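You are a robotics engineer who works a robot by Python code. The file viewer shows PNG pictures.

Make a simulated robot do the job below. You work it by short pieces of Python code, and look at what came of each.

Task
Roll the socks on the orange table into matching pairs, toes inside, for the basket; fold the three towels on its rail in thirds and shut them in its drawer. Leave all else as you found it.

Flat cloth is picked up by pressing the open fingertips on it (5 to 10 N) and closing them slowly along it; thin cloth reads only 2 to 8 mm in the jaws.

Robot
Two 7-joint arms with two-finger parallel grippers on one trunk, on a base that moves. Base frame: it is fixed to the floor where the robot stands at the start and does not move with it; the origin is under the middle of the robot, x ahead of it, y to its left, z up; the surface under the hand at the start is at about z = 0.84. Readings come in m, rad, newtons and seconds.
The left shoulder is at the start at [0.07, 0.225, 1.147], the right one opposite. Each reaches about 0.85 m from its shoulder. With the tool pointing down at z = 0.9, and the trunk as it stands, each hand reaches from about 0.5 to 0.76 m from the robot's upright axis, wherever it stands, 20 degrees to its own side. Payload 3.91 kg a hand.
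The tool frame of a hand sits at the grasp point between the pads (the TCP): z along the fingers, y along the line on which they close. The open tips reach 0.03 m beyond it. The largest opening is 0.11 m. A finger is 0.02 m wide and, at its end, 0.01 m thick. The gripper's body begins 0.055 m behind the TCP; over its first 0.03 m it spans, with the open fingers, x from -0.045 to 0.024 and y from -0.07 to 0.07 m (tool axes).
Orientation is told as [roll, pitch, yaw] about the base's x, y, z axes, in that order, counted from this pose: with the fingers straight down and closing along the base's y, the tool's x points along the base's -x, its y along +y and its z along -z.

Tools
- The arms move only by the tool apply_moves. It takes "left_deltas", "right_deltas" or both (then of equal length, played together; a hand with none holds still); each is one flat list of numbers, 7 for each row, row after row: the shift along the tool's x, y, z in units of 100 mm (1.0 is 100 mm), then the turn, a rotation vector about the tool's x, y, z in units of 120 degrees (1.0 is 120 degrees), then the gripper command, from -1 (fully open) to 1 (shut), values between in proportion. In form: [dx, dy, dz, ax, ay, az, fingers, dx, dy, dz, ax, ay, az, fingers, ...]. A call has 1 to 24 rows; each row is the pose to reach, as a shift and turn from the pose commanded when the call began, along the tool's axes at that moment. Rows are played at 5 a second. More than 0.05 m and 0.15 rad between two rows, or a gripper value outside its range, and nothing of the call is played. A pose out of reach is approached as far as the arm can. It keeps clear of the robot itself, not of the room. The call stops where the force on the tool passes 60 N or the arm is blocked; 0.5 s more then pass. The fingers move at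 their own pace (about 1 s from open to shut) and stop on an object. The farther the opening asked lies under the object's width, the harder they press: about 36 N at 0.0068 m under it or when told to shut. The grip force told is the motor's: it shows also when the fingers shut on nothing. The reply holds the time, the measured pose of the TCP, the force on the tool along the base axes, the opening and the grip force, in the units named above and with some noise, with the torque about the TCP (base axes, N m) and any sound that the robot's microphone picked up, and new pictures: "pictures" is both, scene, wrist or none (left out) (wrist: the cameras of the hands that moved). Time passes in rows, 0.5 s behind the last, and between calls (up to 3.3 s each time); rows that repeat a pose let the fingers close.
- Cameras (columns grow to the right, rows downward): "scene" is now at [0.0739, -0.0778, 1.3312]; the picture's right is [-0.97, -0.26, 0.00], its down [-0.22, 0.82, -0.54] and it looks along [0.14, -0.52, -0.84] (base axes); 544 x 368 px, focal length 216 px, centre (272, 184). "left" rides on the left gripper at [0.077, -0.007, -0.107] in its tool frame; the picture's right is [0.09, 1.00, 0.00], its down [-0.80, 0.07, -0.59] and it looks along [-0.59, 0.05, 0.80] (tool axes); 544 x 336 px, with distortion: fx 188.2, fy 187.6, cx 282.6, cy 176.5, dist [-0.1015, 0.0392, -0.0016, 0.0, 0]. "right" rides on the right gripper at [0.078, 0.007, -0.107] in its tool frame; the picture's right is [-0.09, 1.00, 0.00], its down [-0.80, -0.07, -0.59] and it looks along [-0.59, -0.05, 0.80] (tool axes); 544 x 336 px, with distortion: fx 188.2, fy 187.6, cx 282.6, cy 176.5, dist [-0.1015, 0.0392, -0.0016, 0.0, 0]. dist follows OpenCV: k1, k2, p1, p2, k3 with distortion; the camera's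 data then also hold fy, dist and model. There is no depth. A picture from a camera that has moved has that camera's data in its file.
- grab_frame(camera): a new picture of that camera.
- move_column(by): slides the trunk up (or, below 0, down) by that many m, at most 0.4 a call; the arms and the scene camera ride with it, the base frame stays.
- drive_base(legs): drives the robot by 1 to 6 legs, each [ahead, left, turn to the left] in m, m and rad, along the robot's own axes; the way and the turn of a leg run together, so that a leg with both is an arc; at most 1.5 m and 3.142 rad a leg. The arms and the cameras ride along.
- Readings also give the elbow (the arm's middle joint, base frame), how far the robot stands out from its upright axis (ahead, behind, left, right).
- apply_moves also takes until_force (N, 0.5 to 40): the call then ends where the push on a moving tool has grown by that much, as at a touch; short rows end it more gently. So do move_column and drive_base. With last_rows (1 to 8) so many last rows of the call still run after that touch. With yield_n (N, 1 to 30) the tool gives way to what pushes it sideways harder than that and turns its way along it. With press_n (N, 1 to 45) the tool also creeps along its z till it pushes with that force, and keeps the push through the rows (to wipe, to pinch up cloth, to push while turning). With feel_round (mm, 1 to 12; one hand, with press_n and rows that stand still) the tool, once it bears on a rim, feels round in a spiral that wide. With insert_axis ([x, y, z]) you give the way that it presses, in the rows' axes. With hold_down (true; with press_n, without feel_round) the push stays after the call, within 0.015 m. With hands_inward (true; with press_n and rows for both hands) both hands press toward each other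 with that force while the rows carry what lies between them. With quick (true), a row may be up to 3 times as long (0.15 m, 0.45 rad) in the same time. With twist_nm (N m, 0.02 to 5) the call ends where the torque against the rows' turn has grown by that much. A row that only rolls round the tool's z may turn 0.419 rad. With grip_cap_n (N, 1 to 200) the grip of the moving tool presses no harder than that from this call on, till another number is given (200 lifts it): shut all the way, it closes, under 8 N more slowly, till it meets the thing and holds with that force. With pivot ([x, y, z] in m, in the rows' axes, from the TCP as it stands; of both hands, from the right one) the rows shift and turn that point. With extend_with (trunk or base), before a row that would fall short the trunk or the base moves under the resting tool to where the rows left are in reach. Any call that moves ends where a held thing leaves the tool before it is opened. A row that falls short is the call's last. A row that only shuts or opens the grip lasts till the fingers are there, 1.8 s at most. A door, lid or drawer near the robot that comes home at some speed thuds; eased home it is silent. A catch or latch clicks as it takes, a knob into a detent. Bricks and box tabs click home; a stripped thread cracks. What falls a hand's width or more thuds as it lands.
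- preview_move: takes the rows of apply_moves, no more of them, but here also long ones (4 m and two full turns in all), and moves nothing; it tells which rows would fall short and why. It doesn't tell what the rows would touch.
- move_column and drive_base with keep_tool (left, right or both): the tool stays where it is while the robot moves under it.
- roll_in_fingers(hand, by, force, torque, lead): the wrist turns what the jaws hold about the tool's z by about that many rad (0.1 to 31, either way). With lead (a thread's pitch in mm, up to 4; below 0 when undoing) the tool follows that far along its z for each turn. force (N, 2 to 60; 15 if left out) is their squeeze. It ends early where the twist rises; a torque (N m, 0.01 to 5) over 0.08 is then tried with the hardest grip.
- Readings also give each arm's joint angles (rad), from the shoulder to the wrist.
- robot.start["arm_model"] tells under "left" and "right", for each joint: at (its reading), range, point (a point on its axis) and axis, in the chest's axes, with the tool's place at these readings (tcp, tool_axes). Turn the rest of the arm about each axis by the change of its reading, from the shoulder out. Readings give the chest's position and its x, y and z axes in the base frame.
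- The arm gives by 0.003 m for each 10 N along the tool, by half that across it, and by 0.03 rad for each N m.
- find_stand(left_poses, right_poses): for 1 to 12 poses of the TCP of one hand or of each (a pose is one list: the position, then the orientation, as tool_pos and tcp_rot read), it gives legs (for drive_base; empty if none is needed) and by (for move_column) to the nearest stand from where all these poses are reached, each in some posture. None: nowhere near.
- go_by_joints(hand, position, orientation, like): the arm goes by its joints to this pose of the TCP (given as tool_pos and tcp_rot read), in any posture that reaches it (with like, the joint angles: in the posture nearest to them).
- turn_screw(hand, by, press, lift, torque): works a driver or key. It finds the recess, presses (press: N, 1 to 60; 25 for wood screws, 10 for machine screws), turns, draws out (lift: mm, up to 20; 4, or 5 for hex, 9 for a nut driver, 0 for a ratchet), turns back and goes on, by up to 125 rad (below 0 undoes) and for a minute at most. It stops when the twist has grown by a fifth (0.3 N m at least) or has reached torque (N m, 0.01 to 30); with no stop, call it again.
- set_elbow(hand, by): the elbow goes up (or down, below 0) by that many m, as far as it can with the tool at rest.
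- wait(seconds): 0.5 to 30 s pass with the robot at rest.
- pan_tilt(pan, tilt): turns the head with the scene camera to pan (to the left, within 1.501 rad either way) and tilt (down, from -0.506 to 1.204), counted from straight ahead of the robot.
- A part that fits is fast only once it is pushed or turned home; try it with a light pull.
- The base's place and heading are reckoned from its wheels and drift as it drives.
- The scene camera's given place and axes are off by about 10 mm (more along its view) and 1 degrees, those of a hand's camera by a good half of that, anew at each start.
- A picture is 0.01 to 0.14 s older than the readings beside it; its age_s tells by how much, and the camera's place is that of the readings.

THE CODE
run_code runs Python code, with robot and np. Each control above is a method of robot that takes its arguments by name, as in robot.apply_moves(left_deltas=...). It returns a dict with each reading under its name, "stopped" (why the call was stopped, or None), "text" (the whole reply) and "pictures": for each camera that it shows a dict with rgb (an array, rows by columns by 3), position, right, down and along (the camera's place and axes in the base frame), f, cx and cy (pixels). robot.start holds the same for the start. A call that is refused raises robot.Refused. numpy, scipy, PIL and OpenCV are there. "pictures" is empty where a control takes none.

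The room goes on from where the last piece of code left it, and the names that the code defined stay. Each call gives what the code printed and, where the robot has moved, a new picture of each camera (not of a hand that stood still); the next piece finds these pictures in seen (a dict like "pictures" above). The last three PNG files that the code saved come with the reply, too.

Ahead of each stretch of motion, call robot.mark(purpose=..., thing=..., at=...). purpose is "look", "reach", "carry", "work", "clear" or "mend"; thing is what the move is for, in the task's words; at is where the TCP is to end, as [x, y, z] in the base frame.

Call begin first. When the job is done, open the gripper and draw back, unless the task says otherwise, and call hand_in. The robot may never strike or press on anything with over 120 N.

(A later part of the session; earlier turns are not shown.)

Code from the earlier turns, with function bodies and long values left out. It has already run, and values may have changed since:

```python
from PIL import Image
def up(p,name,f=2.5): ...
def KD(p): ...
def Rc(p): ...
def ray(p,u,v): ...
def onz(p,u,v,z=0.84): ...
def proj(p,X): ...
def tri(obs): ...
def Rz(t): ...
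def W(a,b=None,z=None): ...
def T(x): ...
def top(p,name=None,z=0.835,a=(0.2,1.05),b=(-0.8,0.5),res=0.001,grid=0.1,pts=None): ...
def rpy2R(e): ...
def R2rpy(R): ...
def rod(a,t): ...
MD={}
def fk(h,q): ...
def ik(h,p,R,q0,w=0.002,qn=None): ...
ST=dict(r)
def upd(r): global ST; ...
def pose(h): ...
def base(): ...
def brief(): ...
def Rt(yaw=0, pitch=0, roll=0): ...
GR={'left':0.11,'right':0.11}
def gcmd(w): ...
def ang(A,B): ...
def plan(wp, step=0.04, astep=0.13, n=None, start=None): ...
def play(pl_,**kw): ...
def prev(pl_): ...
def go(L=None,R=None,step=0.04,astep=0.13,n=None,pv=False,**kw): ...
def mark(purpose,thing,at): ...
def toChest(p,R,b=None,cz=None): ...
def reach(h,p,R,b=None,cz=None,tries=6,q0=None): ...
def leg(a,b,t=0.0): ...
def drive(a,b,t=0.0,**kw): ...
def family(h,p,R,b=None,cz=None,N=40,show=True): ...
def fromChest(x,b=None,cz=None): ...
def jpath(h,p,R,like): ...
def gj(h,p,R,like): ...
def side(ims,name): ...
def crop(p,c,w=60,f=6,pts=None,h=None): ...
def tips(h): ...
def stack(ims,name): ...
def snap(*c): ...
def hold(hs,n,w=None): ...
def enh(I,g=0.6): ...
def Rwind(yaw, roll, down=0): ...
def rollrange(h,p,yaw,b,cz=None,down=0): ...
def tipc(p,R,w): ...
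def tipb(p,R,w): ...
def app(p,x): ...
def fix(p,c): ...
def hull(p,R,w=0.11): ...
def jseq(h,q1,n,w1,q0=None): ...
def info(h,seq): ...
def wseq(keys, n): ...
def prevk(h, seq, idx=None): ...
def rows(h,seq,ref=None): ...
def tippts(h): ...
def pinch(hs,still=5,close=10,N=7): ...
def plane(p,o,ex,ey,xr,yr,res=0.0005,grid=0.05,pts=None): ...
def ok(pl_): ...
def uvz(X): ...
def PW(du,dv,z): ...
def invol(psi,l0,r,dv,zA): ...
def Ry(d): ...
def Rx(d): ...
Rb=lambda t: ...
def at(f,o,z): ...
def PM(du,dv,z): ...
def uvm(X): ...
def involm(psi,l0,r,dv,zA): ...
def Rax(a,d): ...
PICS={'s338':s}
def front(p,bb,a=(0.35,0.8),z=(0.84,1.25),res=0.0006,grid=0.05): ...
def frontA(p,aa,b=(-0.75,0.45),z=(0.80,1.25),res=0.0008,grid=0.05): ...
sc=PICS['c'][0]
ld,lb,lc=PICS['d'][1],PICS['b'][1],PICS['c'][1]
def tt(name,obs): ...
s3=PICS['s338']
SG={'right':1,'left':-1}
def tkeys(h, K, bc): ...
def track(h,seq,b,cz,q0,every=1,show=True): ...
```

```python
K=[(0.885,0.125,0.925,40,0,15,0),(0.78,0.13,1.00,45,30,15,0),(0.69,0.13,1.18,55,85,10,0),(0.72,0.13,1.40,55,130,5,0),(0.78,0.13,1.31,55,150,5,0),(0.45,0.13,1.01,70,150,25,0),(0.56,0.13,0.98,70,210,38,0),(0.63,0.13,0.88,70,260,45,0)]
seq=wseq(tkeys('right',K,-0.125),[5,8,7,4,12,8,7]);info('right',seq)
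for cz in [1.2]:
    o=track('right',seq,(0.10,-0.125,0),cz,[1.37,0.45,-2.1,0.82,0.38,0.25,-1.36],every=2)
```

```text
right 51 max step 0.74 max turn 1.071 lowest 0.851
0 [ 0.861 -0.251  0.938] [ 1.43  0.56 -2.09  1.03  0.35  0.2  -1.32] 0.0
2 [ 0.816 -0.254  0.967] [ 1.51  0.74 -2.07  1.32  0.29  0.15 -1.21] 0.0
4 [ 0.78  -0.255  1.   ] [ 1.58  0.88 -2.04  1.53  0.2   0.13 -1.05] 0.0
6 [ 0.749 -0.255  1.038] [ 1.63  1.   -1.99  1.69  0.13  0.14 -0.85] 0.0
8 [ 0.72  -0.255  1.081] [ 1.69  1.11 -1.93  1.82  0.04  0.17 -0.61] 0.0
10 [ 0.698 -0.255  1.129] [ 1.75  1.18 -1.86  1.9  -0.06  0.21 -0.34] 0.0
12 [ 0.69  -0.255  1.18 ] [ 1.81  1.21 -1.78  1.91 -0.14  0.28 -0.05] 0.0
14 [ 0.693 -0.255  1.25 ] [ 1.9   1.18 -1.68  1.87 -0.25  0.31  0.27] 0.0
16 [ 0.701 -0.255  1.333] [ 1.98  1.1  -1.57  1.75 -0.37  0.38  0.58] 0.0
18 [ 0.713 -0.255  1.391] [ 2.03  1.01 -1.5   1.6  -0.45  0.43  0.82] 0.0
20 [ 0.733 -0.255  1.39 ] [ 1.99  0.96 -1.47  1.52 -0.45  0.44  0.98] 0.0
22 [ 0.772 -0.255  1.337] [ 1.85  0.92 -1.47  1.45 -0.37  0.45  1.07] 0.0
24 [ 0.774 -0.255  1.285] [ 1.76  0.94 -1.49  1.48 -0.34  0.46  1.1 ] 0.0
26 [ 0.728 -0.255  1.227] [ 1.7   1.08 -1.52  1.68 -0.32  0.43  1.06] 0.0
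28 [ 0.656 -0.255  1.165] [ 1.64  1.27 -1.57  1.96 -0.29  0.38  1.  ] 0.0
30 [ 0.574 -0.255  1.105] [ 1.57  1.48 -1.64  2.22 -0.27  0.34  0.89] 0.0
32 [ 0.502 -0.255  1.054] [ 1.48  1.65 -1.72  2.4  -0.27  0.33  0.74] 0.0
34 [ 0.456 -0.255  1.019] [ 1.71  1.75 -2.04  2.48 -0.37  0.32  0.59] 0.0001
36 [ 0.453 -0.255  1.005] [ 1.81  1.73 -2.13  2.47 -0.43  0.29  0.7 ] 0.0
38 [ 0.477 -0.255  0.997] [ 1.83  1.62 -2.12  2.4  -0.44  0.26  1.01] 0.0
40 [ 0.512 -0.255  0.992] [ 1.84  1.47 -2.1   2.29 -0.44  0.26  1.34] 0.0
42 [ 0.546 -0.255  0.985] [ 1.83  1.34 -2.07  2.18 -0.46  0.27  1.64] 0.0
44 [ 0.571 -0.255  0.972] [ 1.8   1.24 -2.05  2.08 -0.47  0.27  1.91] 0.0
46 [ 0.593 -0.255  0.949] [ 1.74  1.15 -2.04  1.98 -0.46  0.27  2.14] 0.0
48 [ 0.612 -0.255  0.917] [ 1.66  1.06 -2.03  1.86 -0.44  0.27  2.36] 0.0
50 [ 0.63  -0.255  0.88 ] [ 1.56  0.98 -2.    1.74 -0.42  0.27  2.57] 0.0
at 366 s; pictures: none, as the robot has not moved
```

```python
b0=base()
RL=(b0[0]+0.62,b0[1]+0.20,1.19);RR_=(b0[0]+0.62,b0[1]-0.20,1.19)
pl_=plan({'left':[(RL,Rwind(-40,0,15),0.055)],'right':[(RR_,Rwind(40,0,15),0.055)]})
info('left',pl_['left']);info('right',pl_['right'])
if ok(pl_):
    mark('reach','white towel with blue stripes',(0.72,-0.12,1.0)); play(pl_)
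    PICS['e']=snap('scene','left','right')
    drive(0.10,-0.125); PICS['f']=snap('scene','left','right')
    upd(robot.move_column(by=-0.19)); brief()
s,l,r_=snap('scene','left','right');PICS['g']=[s,l,r_]
Image.fromarray(s['rgb']).resize((1088,736),Image.BICUBIC).save('s.png')
side([Image.fromarray(l['rgb']).resize((816,504),Image.BICUBIC),Image.fromarray(r_['rgb']).resize((816,504),Image.BICUBIC)],'w.png')
```

```text
left 16 max step 0.012 max turn 0.125 lowest 1.015
right 16 max step 0.011 max turn 0.069 lowest 1.159
t 376.5 stopped None base [ 0.1008 -0.1203 -0.006 ] chest z 1.1992
left [0.7195 0.0722 1.0004] rpy [ -0.1  75.2 139.7] F [ 0.1  0.7 -2.1] open 0.0549 grip 0.1 q [1.695, 1.164, -2.175, 1.82, 0.227, 0.052, -1.658] elb [0.31 0.37 1.2 ]
right [ 0.7167 -0.3266  1.0014] rpy [  -0.5   75.1 -140.9] F [ 3.  -2.9 -4. ] open 0.0536 grip 0.1 q [1.524, 1.223, -1.948, 1.822, 0.136, 0.084, -1.716] elb [ 0.29 -0.62  1.19]
at 376 s; pictures: scene, right, left, s.png, w.png
```

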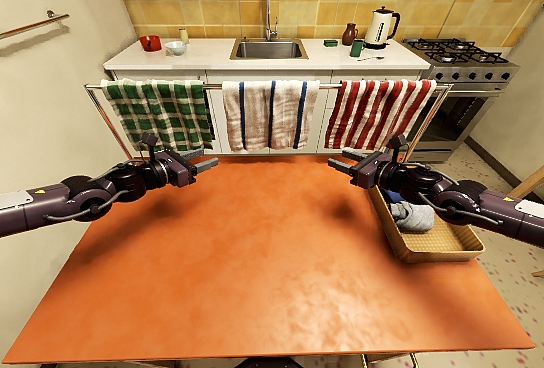

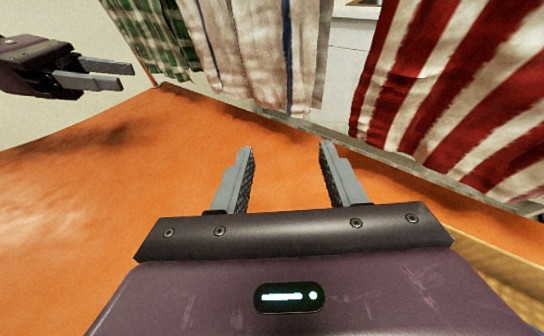

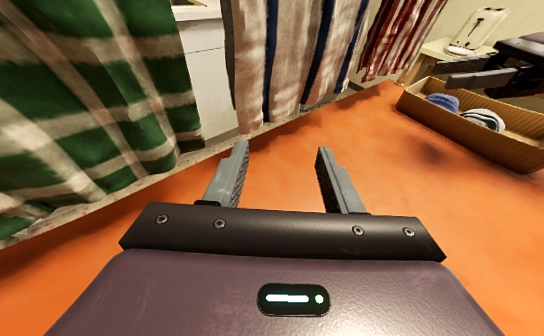

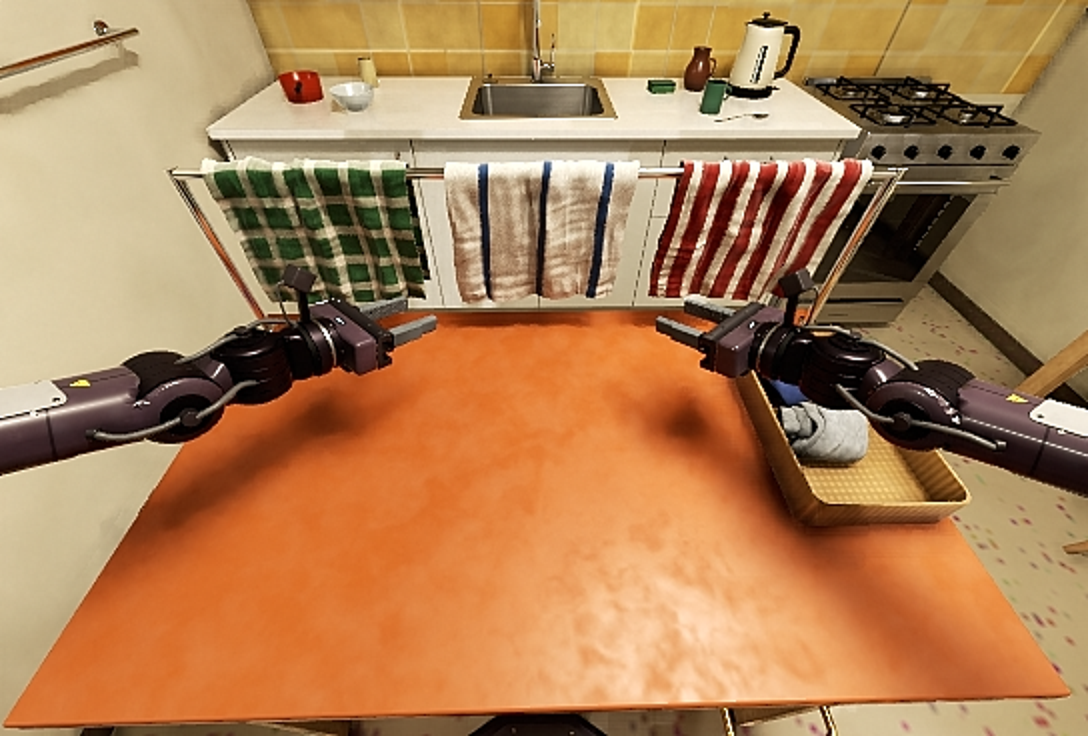

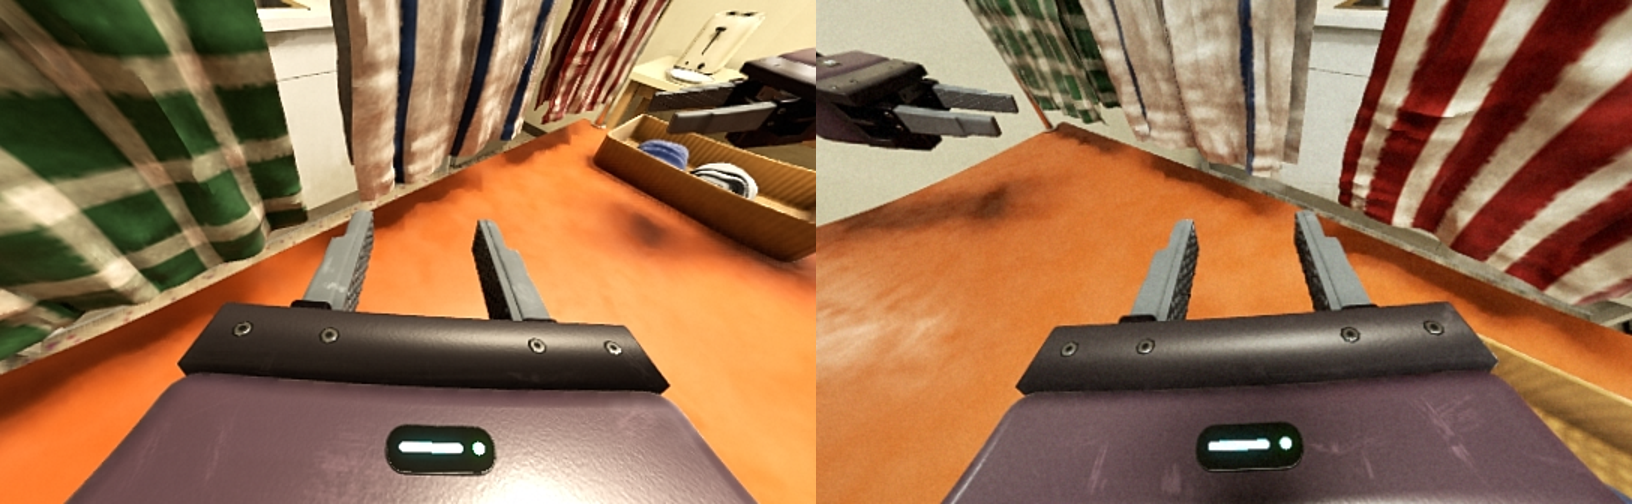

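```python
side([crop(l,(255,100),35,10,h=45),crop(r_,(305,90),35,10,h=45)],'w.png')
side([crop(l,(335,85),25,10,h=25),crop(r_,(215,85),25,10,h=25),crop(s,(270,135),55,6,h=25)],'f.png')
lf,rf=PICS['f'][1:]
side([Image.fromarray(lf['rgb']).resize((816,504),Image.BICUBIC),Image.fromarray(rf['rgb']).resize((816,504),Image.BICUBIC)],'d.png')
```

```text
at 376 s; pictures: w.png, f.png, d.png
```

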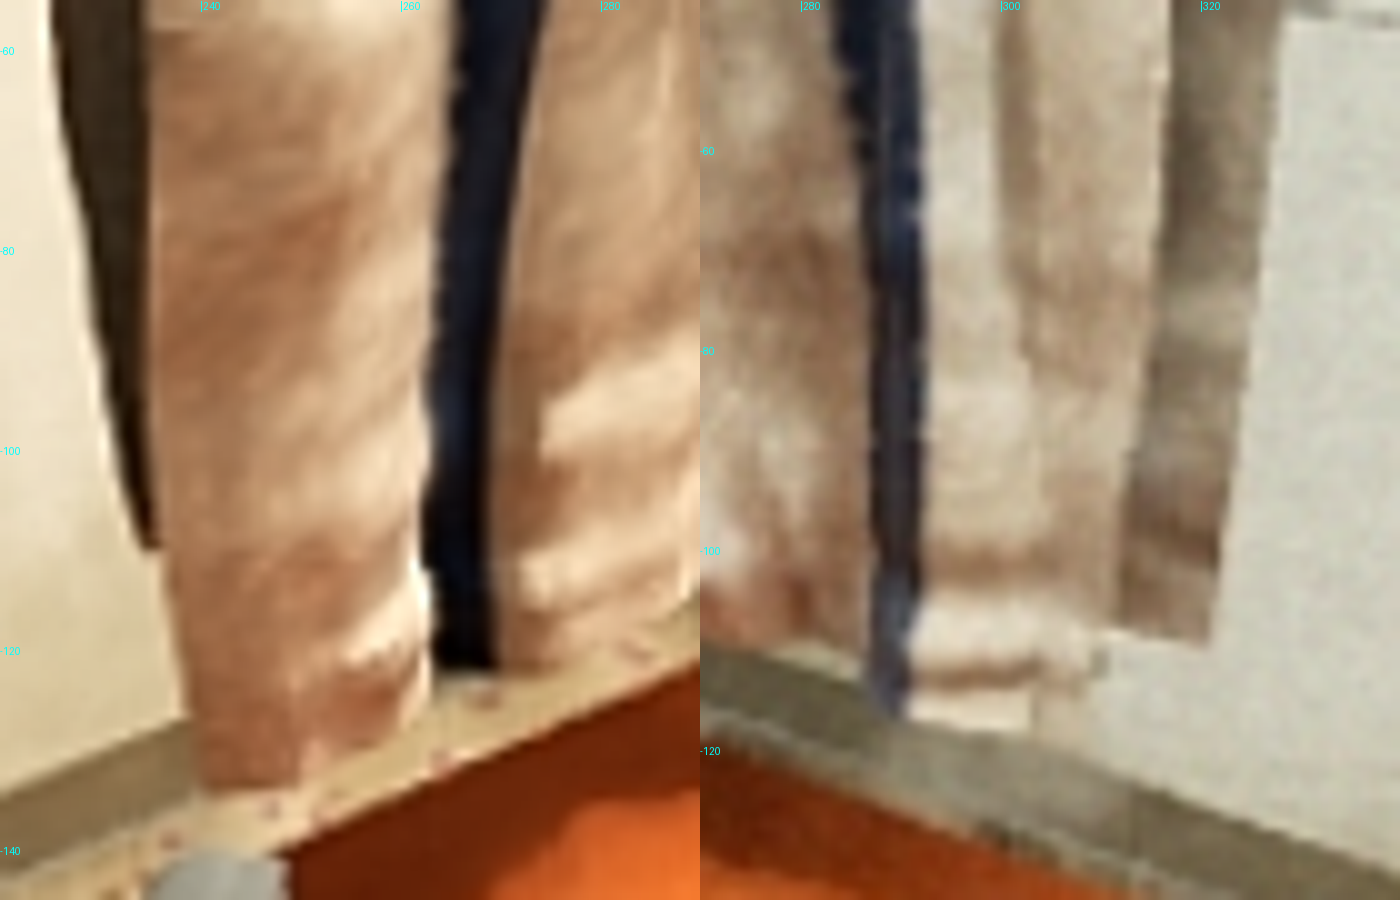

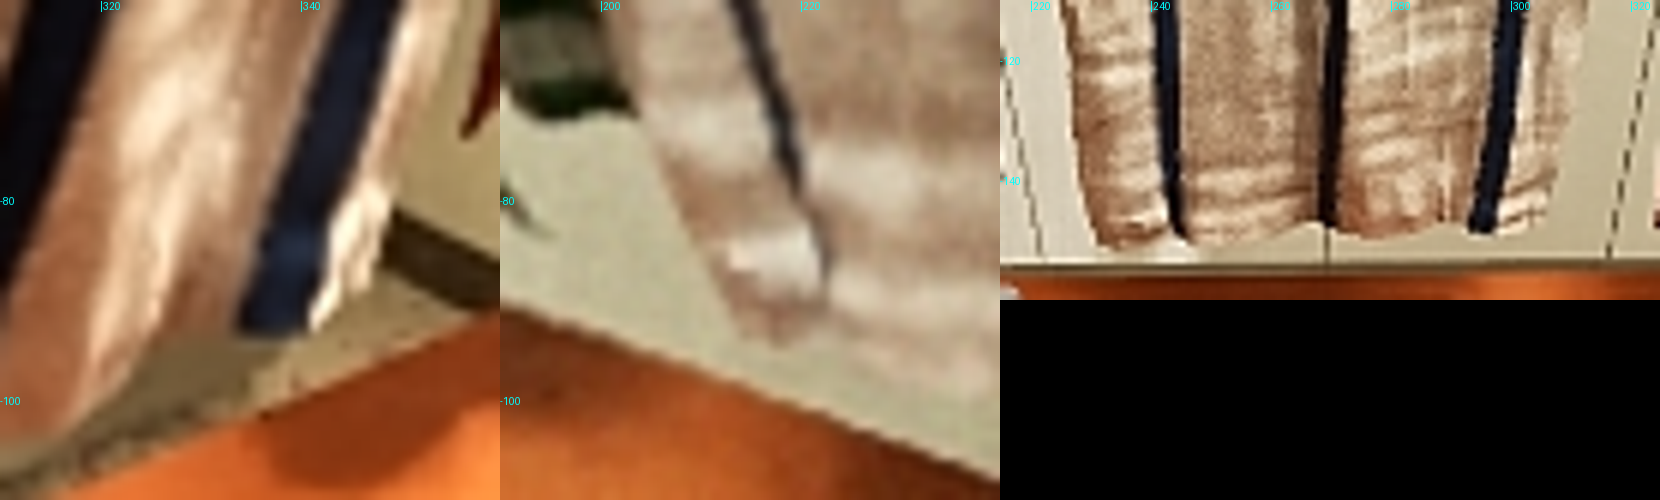

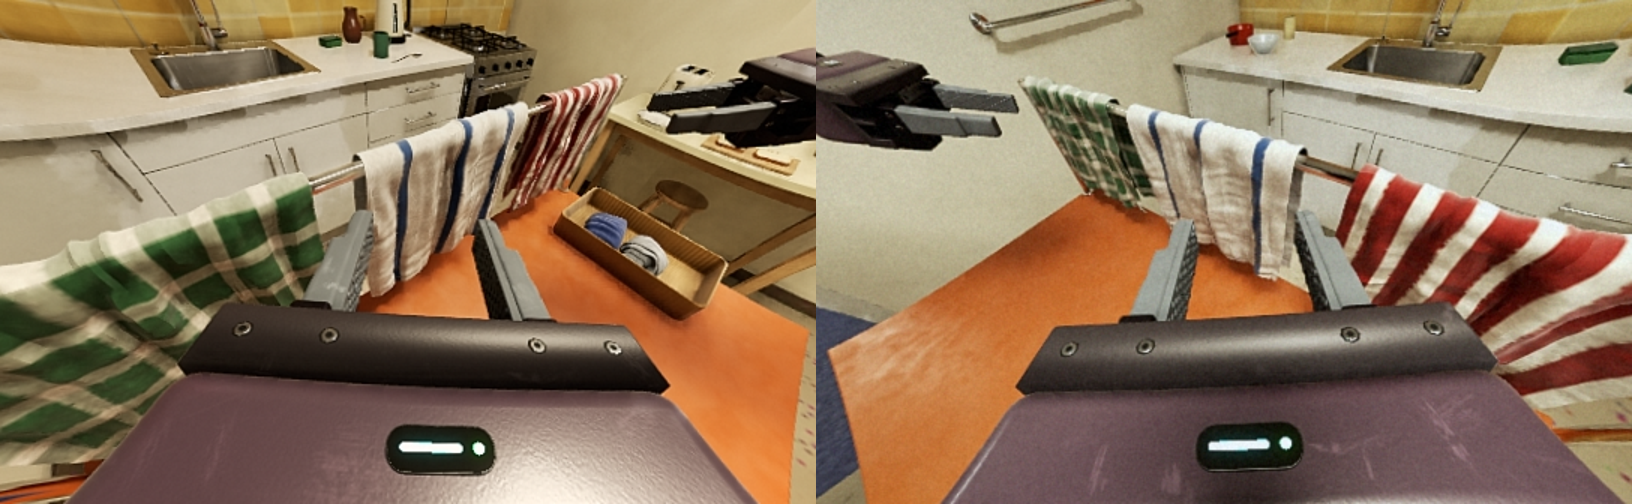

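```python
tt('front L corner',[(l,240,134.2),(r_,214,93.5),(s,231,150.3)])
tt('L stripe end',[(l,266,122),(r_,222.5,90),(s,244.5,149.5)])
tt('R stripe end',[(l,337,93.2),(r_,288.5,116),(s,295,148.3)])
tt('front R corner',[(r_,308,117.5),(s,305,148)])
def onA(p,u,v,a):
    o=T(p['position']);d=T(ray(p,u,v));return o+d*(a-o[0])/d[0]
for a in (0.89,0.90,0.91,0.92,0.93): print(a,'back L',np.round(onA(l,234,110,a),3),'back R',np.round(onA(r_,321,109,a),3),'front R',np.round(onA(r_,308,117.5,a),3))
side([crop(lf,(250,170),30,10,h=40),crop(rf,(305,165),30,10,h=40)],'w.png')
side([crop(s,(100,125),35,7,h=45),crop(s,(425,125),35,7,h=45),crop(l,(400,70),40,7,h=45)],'f.png')
```

```text
front L corner [0.871 0.023 0.914] [[1.7, -0.2], [0.9, -0.6], [-0.9, 0.3]]
L stripe end [ 0.866 -0.023  0.926] [[2.0, -2.6], [1.2, 3.0], [-1.8, -0.7]]
R stripe end [ 0.869 -0.203  0.926] [[1.1, -0.4], [1.7, -0.6], [-1.0, 0.5]]
front R corner [ 0.866 -0.241  0.934] [[-0.3, 1.1], [-0.0, -0.5]]
0.89 back L [0.89  0.022 0.946] back R [ 0.89  -0.249  0.941] front R [ 0.89  -0.225  0.917]
0.9 back L [0.9   0.017 0.939] back R [ 0.9   -0.244  0.934] front R [ 0.9   -0.218  0.908]
0.91 back L [0.91  0.013 0.932] back R [ 0.91  -0.238  0.927] front R [ 0.91  -0.211  0.9  ]
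0.92 back L [0.92  0.008 0.925] back R [ 0.92  -0.232  0.92 ] front R [ 0.92  -0.204  0.892]
0.93 back L [0.93  0.003 0.919] back R [ 0.93  -0.226  0.913] front R [ 0.93  -0.197  0.884]
at 376 s; pictures: w.png, f.png
```

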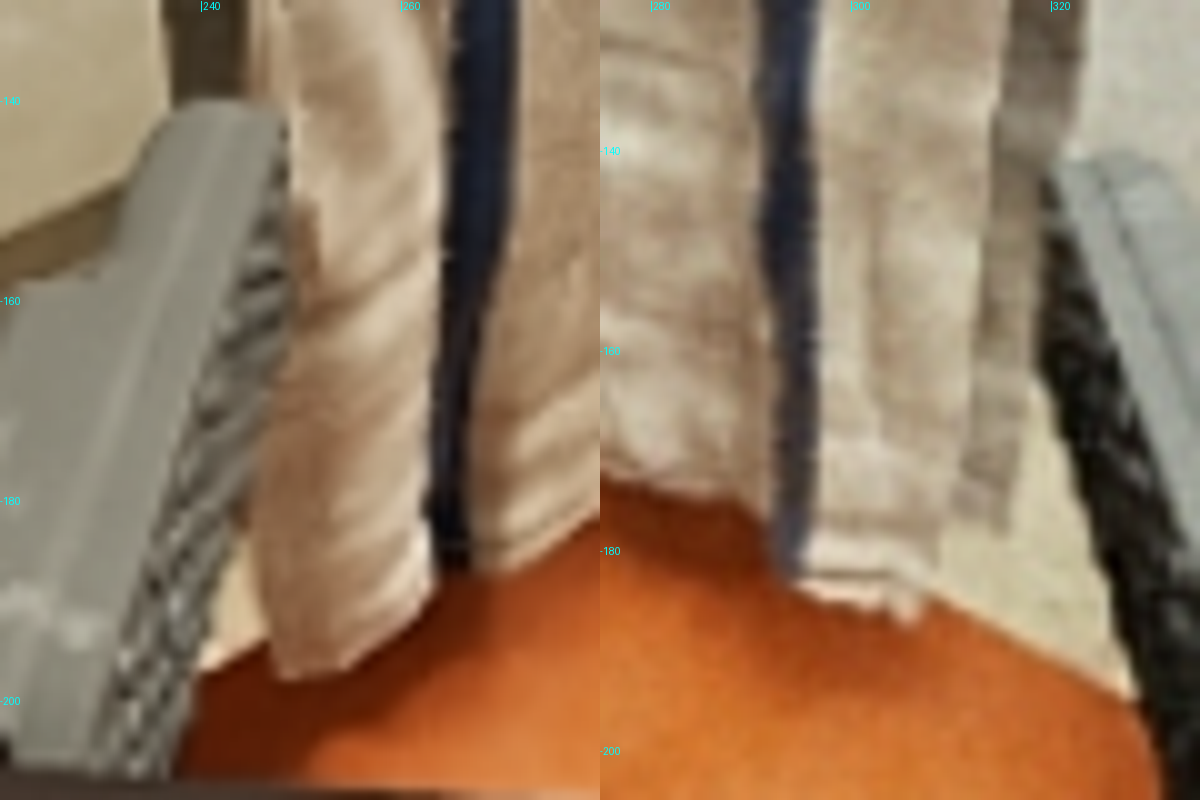

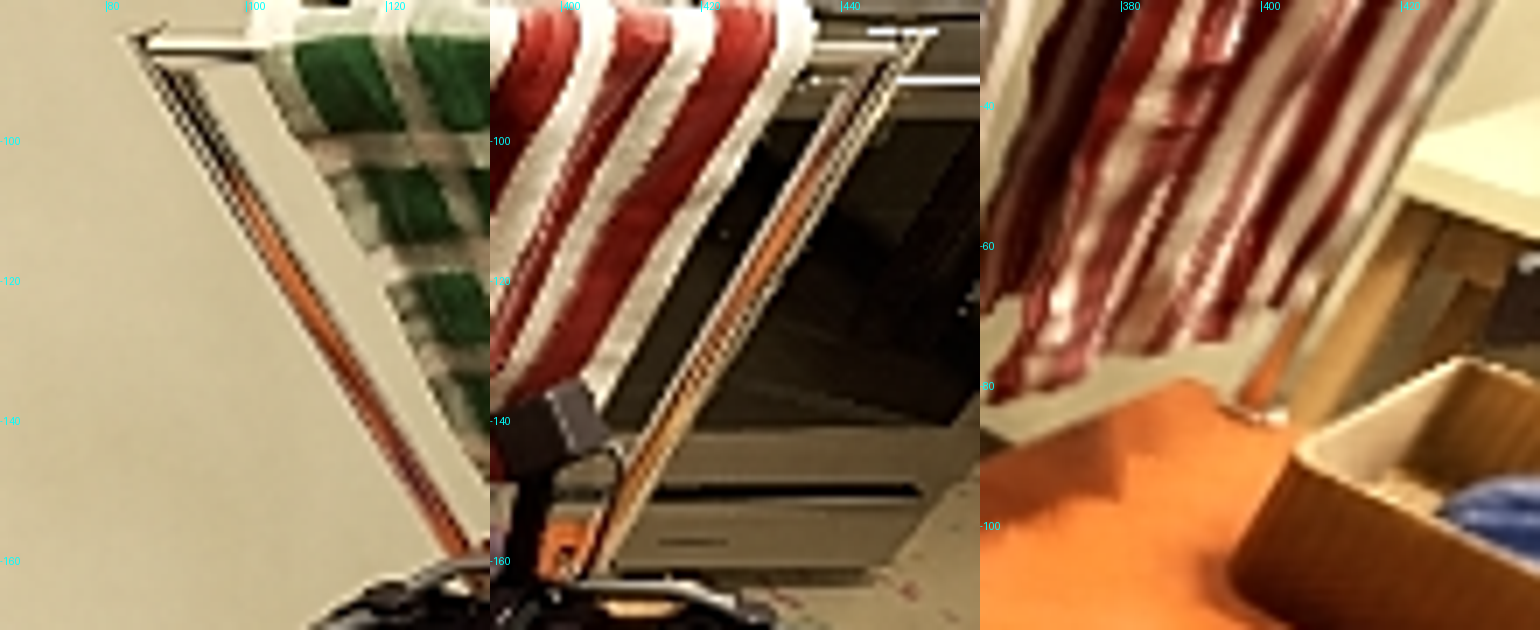

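```python
FL=tt('front L corner',[(l,240,134.2),(r_,214,93.5),(s,231,150.3),(lf,247.5,197.5)])
tt('front L corner (left cam only)',[(l,240,134.2),(lf,247.5,197.5)])
FR=tt('front R corner',[(r_,308,117.5),(s,305,148),(rf,306.5,187)])
tt('front R corner (right cam only)',[(r_,308,117.5),(rf,306.5,187)])
tt('back R corner',[(r_,321,109),(rf,315.5,178.3)])
tt('R stripe end',[(l,337,93.2),(r_,288.5,116),(s,295,148.3),(rf,294,183)])
tt('L stripe end',[(l,266,122),(s,244.5,149.5),(lf,264.5,187)])
tt('post R foot',[(l,398.5,83.5),(sc,297.7,176.5)])
print(T(onz(l,398.5,83.5,0.845)))
K0=[(0.885,0.125,0.925,40,0,15,0),(0.78,0.13,1.00,45,30,15,0),(0.69,0.13,1.18,55,85,10,0),(0.72,0.13,1.40,55,130,5,0),(0.78,0.13,1.31,55,150,5,0),(0.45,0.13,1.01,70,150,25,0),(0.56,0.13,0.98,70,210,38,0),(0.63,0.13,0.88,70,260,45,0)]
seq=wseq(tkeys('left',K0,-0.125),[5,8,7,4,12,8,7])
o=track('left',seq,(0.10,-0.125,0),1.2,ST['left_joint angles'],every=10)
```

```text
front L corner [0.873 0.024 0.914] [[0.8, -0.5], [1.5, -0.8], [-1.0, 0.1], [0.9, 1.0]]
front L corner (left cam only) [0.88  0.022 0.907] [[-0.1, 0.0], [0.1, -0.0]]
front R corner [ 0.866 -0.238  0.935] [[-1.4, 0.0], [-0.6, -0.8], [1.2, 1.5]]
front R corner (right cam only) [ 0.873 -0.234  0.93 ] [[-1.6, 0.0], [1.1, 0.0]]
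back R corner [ 0.908 -0.236  0.927] [[-1.6, -0.1], [1.1, 0.1]]
R stripe end [ 0.867 -0.202  0.927] [[1.5, -0.3], [0.3, -0.9], [-1.4, 0.6], [1.4, 0.2]]
L stripe end [ 0.878 -0.027  0.913] [[-0.5, -0.2], [-0.1, 0.2], [0.3, -0.1]]
post R foot [ 0.909 -0.645  0.842] [[-0.2, -0.7], [-0.0, 0.5]]
[ 0.9024 -0.6299  0.845 ]
0 [0.861 0.001 0.938] [ 1.38  0.58 -1.97  1.04  0.27  0.21 -1.41] 0.0
10 [0.698 0.005 1.129] [ 1.62  1.18 -1.7   1.9  -0.12  0.19 -0.37] 0.0
20 [0.733 0.005 1.39 ] [ 1.89  0.94 -1.32  1.51 -0.55  0.41  0.92] 0.0
30 [0.574 0.005 1.105] [ 1.41  1.47 -1.46  2.22 -0.29  0.33  0.89] 0.0
40 [0.512 0.005 0.992] [ 2.22  1.41 -2.51  2.3  -0.36  0.26  1.37] 0.0
50 [0.63  0.005 0.88 ] [ 1.75  0.9  -2.27  1.75 -0.26  0.29  2.68] 0.0
at 376 s; pictures: none, as the robot has not moved
```

```python
def cornerkeys(h,C,psi=50,dl=15,w=0.036):
    # C: corner of the front flap; gives pre-grasp, in-gap and grasp poses
    s=SG[h];R=Rwind(s*psi,0,dl);off=0.03*R[:,2]+(w/2)*R[:,1]*np.sign(R[0,1])
    out=[]
    for da,db,dz in [(-0.03,-0.032,0.004),(0.014,-0.013,0),(0.021,0.013,0)]:
        F=np.array([C[0]+da,C[1]+s*db,0]);p=F-off;p[2]=C[2]+0.017+dz;out.append((p,R,w))
    return out
CL=np.array([0.876,0.023,0.911]);CR=np.array([0.872,-0.236,0.929])
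kL,kR=cornerkeys('left',CL),cornerkeys('right',CR)
print([np.round(k[0],3) for k in kL],[np.round(k[0],3) for k in kR])
full=plan({'left':kL,'right':kR},n=[5,3,3]);print(ok(full))
pl_=plan({'left':kL[:1],'right':kR[:1]},n=[5]);info('left',pl_['left']);info('right',pl_['right'])
if ok(pl_):
    mark('reach','white towel with blue stripes',kR[2][0]); play(pl_); brief()
s,l2,r2=snap('scene','left','right')
def ov(p,X,c=(280,130),w=90,f=4,h=90): return crop(p,c,w,f,pts=proj(p,W(np.array(X))),h=h)
side([ov(l2,[CL,(0.91,0.013,0.932)]),ov(r2,[CR,(0.908,-0.236,0.927)])],'w.png')
```

```text
[array([0.814, 0.066, 0.932]), array([0.858, 0.047, 0.928]), array([0.865, 0.021, 0.928])] [array([ 0.81 , -0.279,  0.95 ]), array([ 0.854, -0.26 ,  0.946]), array([ 0.861, -0.234,  0.946])]
True
left 5 max step 0.023 max turn 0.034 lowest 0.903
right 5 max step 0.023 max turn 0.036 lowest 0.921
t 378.5 stopped None base [ 0.1008 -0.1203 -0.006 ] chest z 1.1992
left [0.8142 0.0657 0.9311] rpy [  0.9  75.  130.9] F [-0.1  1.2 -2.3] open 0.0359 grip 0.1 q [1.426, 0.777, -2.077, 1.157, 0.379, 0.438, -1.541] elb [0.4  0.3  1.16]
right [ 0.8118 -0.2784  0.9482] rpy [  -1.2   75.  -131.2] F [ 0.9 -2.  -3.3] open 0.0363 grip 0.2 q [1.381, 0.794, -1.892, 1.241, 0.202, 0.393, -1.66] elb [ 0.39 -0.55  1.15]
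  >> left joints allow a turn about the tool's z of: [1.745, -6.283]
  >> right joints allow a turn about the tool's z of: [6.283, -1.745]
at 379 s; pictures: scene, right, left, w.png
```

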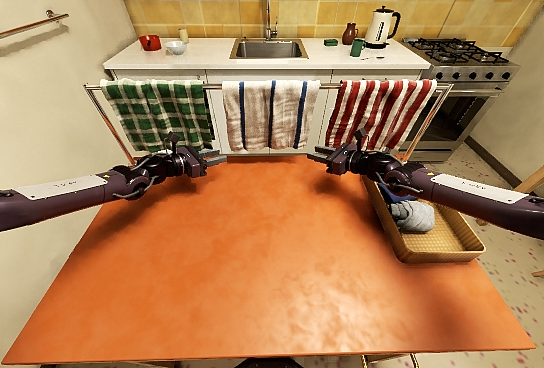

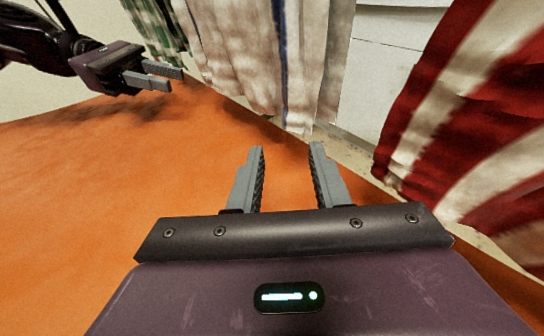

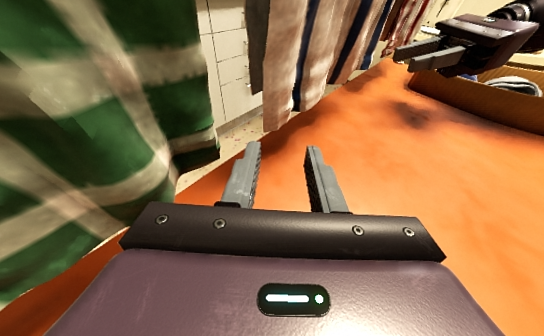

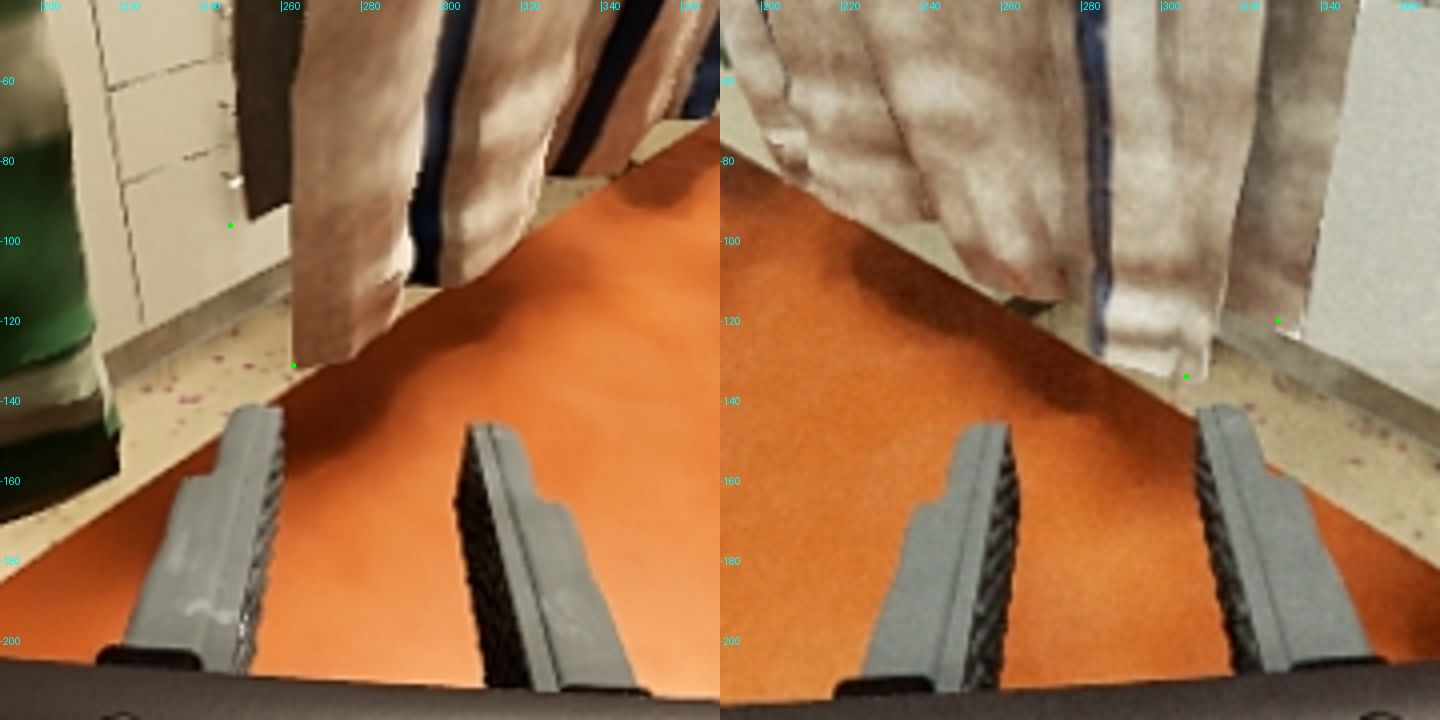

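```python
CR2=tt('front R',[(r_,309,118),(rf,306.5,187),(r2,311,135),(s,305,148)])
tt('front R',[(rf,306.5,187),(r2,311,135)])
tt('back R',[(r_,321,109),(rf,315.5,178.3),(r2,334.5,124.5)])
tt('back L',[(l,234,110),(l2,252,95)])
CR=np.array([0.876,-0.239,0.927]);CL=np.array([0.877,0.023,0.911])
kL,kR=cornerkeys('left',CL),cornerkeys('right',CR)
pl_=plan({'left':kL[1:],'right':kR[1:]},n=[4,4])
if ok(pl_): play(pl_); brief()
s,l3,r3=snap('scene','left','right')
side([ov(l3,[CL],c=(280,150)),ov(r3,[CR],c=(280,150))],'w.png')
```

```text
front R [ 0.871 -0.239  0.931] [[-0.6, 0.3], [2.4, 1.3], [-3.6, -0.6], [-0.7, -0.7]]
front R [ 0.883 -0.227  0.915] [[1.3, -0.6], [-3.0, 1.0]]
back R [ 0.913 -0.235  0.921] [[-0.6, 1.4], [1.8, 0.0], [-2.9, -2.3]]
back L [0.896 0.019 0.941] [[0.0, 0.1], [-0.1, -0.2]]
t 381.3 stopped None base [ 0.1008 -0.1203 -0.006 ] chest z 1.1992
left [0.8646 0.0203 0.9292] rpy [ -0.1  75.2 129.8] F [-1.1  0.3 -2.2] open 0.0359 grip 0.0 q [1.356, 0.548, -1.997, 0.871, 0.347, 0.483, -1.494] elb [0.43 0.24 1.14]
right [ 0.8627 -0.2374  0.9454] rpy [   1.6   74.9 -128.5] F [ 2.8 -2.9 -4.4] open 0.0363 grip 0.1 q [1.347, 0.564, -1.847, 0.956, 0.178, 0.44, -1.634] elb [ 0.43 -0.49  1.14]
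  >> left joints allow a turn about the tool's z of: [1.92, -6.283]
  >> right joints allow a turn about the tool's z of: [6.283, -1.92]
at 382 s; pictures: scene, right, left, w.png
```

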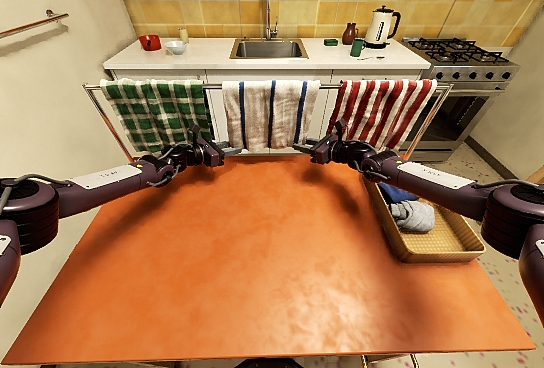

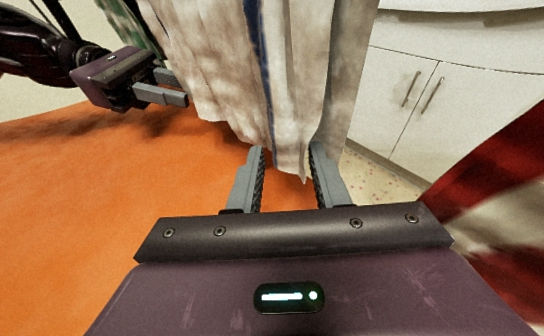

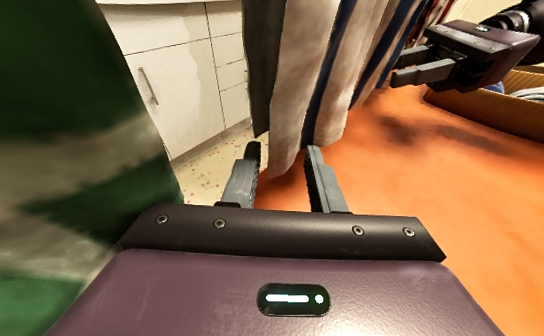

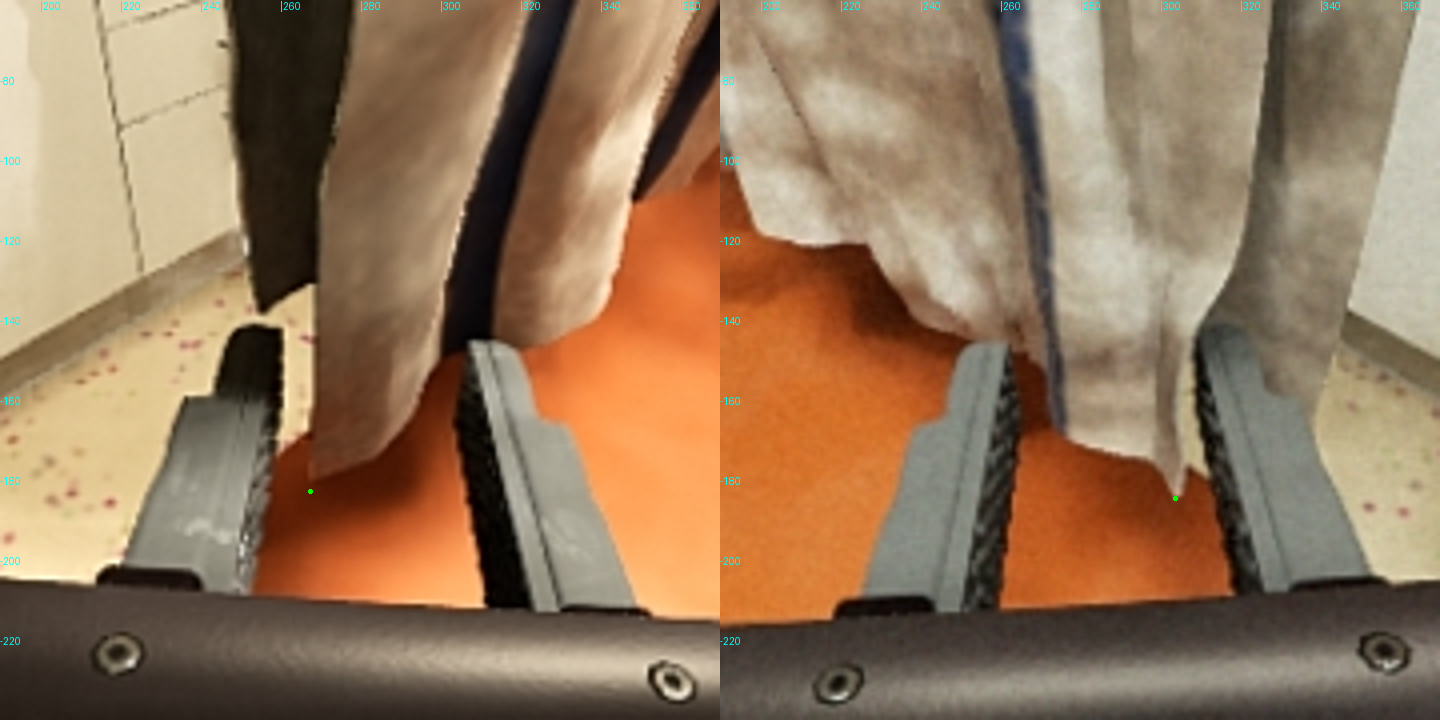

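```python
def cur(h):
    # current pose as (pos, heading, roll, down)
    p,R=pose(h);z=R[:,2];ps=np.degrees(np.arctan2(z[1],z[0]));dl=-np.degrees(np.arcsin(z[2]))
    M=Rwind(ps,0,dl).T@R;ro=np.degrees(np.arctan2(M[1,0],M[0,0]))
    s=SG[h];ro=s*(((s*ro)+60)%360-60)
    return (p,ps,ro,dl,GR[h])
def two(K,n,bc):
    return {h:wseq([cur(h)]+tkeys(h,K,bc),n) for h in ('left','right')}
mark('work','white towel with blue stripes',(0.70,-0.24,1.18))
play(hold(['left','right'],0,[0.024,0.012,0,0,0]))
print(ST['left_opening'],ST['right_opening'])
bc=-0.11
pl_=two([(0.775,0.131,1.00,52,35,15,0),(0.69,0.133,1.18,55,95,10,0)],[6,8],bc)
info('left',pl_['left']);info('right',pl_['right'])
if ok(pl_): play(pl_); brief()
s,l3,r3=snap('scene','left','right')
Image.fromarray(s['rgb']).resize((1088,736),Image.BICUBIC).save('s.png')
```

```text
0.0019 0.0019
left 14 max step 0.029 max turn 0.13 lowest 0.902
right 14 max step 0.031 max turn 0.13 lowest 0.914
t 392.8 stopped None base [ 0.1008 -0.1203 -0.006 ] chest z 1.1988
left [0.6906 0.0228 1.1805] rpy [  79.8   -5.1 -144.3] F [-1.2  0.3 -1.5] open 0.0019 grip 35.9 q [1.677, 1.251, -1.597, 1.918, -0.225, 0.3, 0.093] elb [0.29 0.38 1.21]
right [ 0.6888 -0.242   1.1796] rpy [-80.   -4.6 144.5] F [ 2.4 -0.2 -4.8] open 0.0019 grip 36.2 q [1.491, 1.197, -1.377, 1.929, -0.297, 0.239, 0.051] elb [ 0.3  -0.62  1.19]
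  >> left joints allow a turn about the tool's z of: [3.142, -2.967]
  >> right joints allow a turn about the tool's z of: [2.967, -3.142]
at 393 s; pictures: scene, right, left, s.png
```

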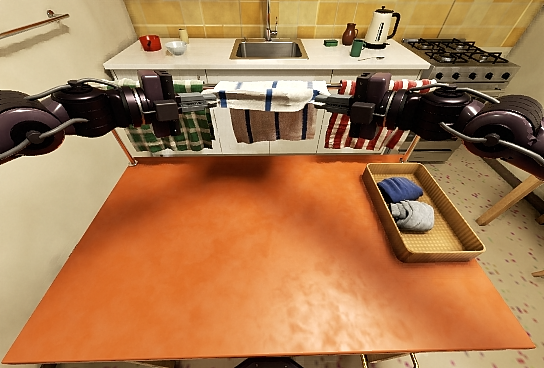

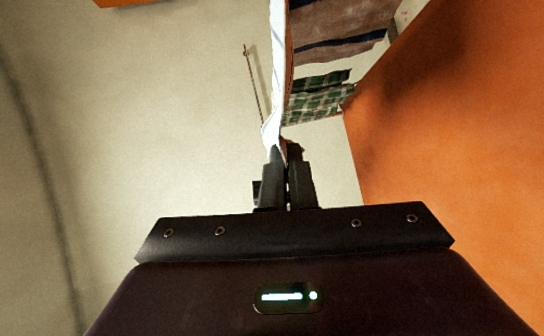

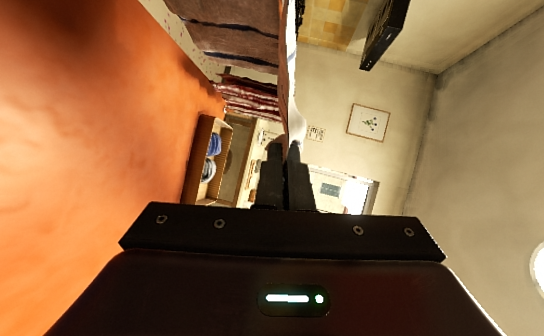

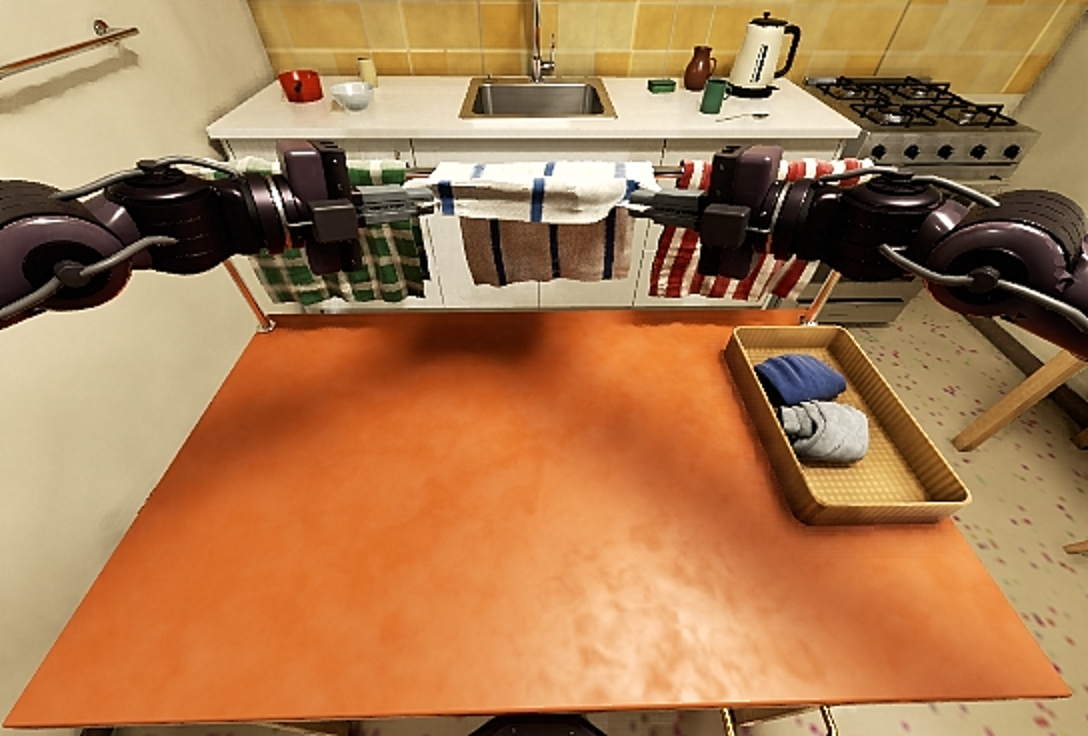

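```python
pl_=two([(0.705,0.135,1.38,55,135,2,0),(0.725,0.136,1.53,55,155,-8,0)],[6,6],bc)
info('left',pl_['left']);info('right',pl_['right'])
if ok(pl_):
    mark('carry','white towel with blue stripes',(0.725,-0.246,1.53)); play(pl_); brief()
s,l3,r3=snap('scene','left','right')
Image.fromarray(s['rgb']).resize((1088,736),Image.BICUBIC).save('s.png')
```

```text
left 12 max step 0.037 max turn 0.118 lowest 1.153
right 12 max step 0.037 max turn 0.12 lowest 1.152
t 396.9 stopped None base [ 0.1008 -0.1203 -0.006 ] chest z 1.1997
left [0.7251 0.028  1.5292] rpy [ 109.1  -63.9 -162.1] F [-0.2 -0.1 -1.3] open 0.0019 grip 35.9 q [2.019, 0.859, -1.232, 1.33, -0.499, 0.449, 1.353] elb [0.36 0.32 1.3 ]
right [ 0.7252 -0.2485  1.5294] rpy [-109.   -63.9  161.8] F [ 1.8 -3.  -4.7] open 0.0019 grip 36.0 q [1.904, 0.775, -1.021, 1.316, -0.637, 0.358, 1.246] elb [ 0.38 -0.54  1.28]
  >> left joints allow a turn about the tool's z of: [5.061, -2.443]
  >> right joints allow a turn about the tool's z of: [2.443, -5.061]
at 397 s; pictures: scene, right, left, s.png
```

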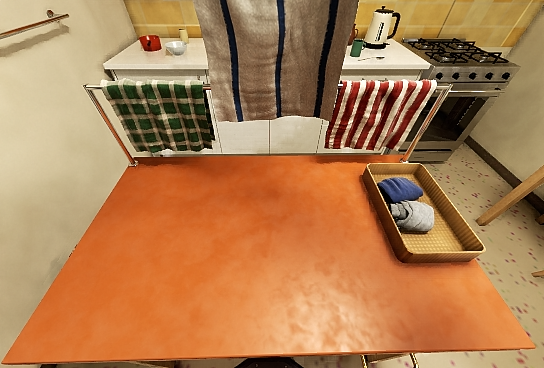

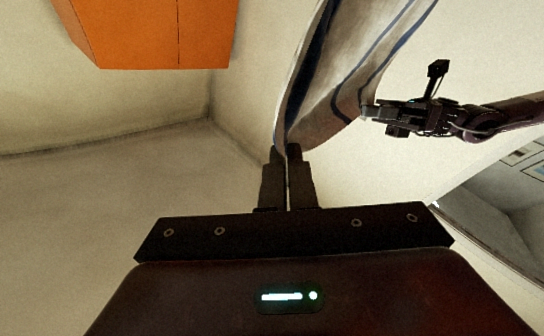

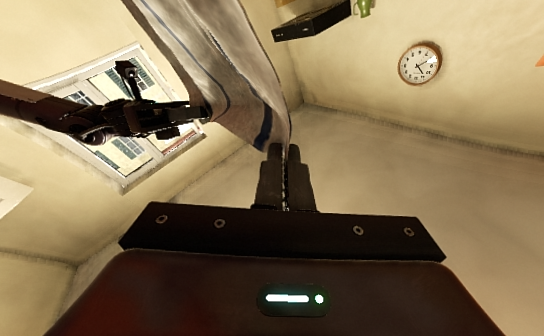

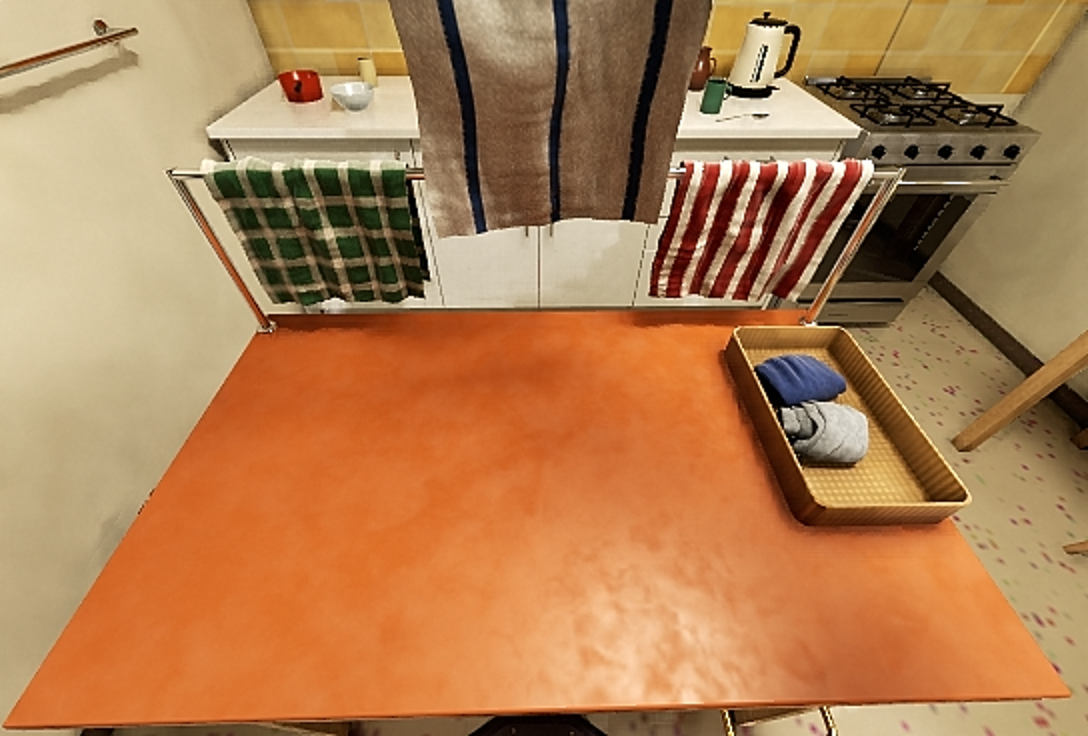

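```python
s2,=snap('scene')
for a in (0.70,0.73,0.76):
    print(a,np.round(onA(s,219,119.5,a),3),np.round(onA(s,329,112,a),3))
stack([frontA(s,0.73,b=(-0.35,0.15),z=(1.0,1.45)),frontA(s2,0.73,b=(-0.35,0.15),z=(1.0,1.45))],'f.png')
```

```text
0.7 [ 0.7   -0.005  1.134] [ 0.7   -0.25   1.155]
0.73 [0.73  0.003 1.117] [ 0.73  -0.258  1.139]
0.76 [0.76  0.012 1.1  ] [ 0.76  -0.267  1.123]
at 400 s; pictures: f.png
```

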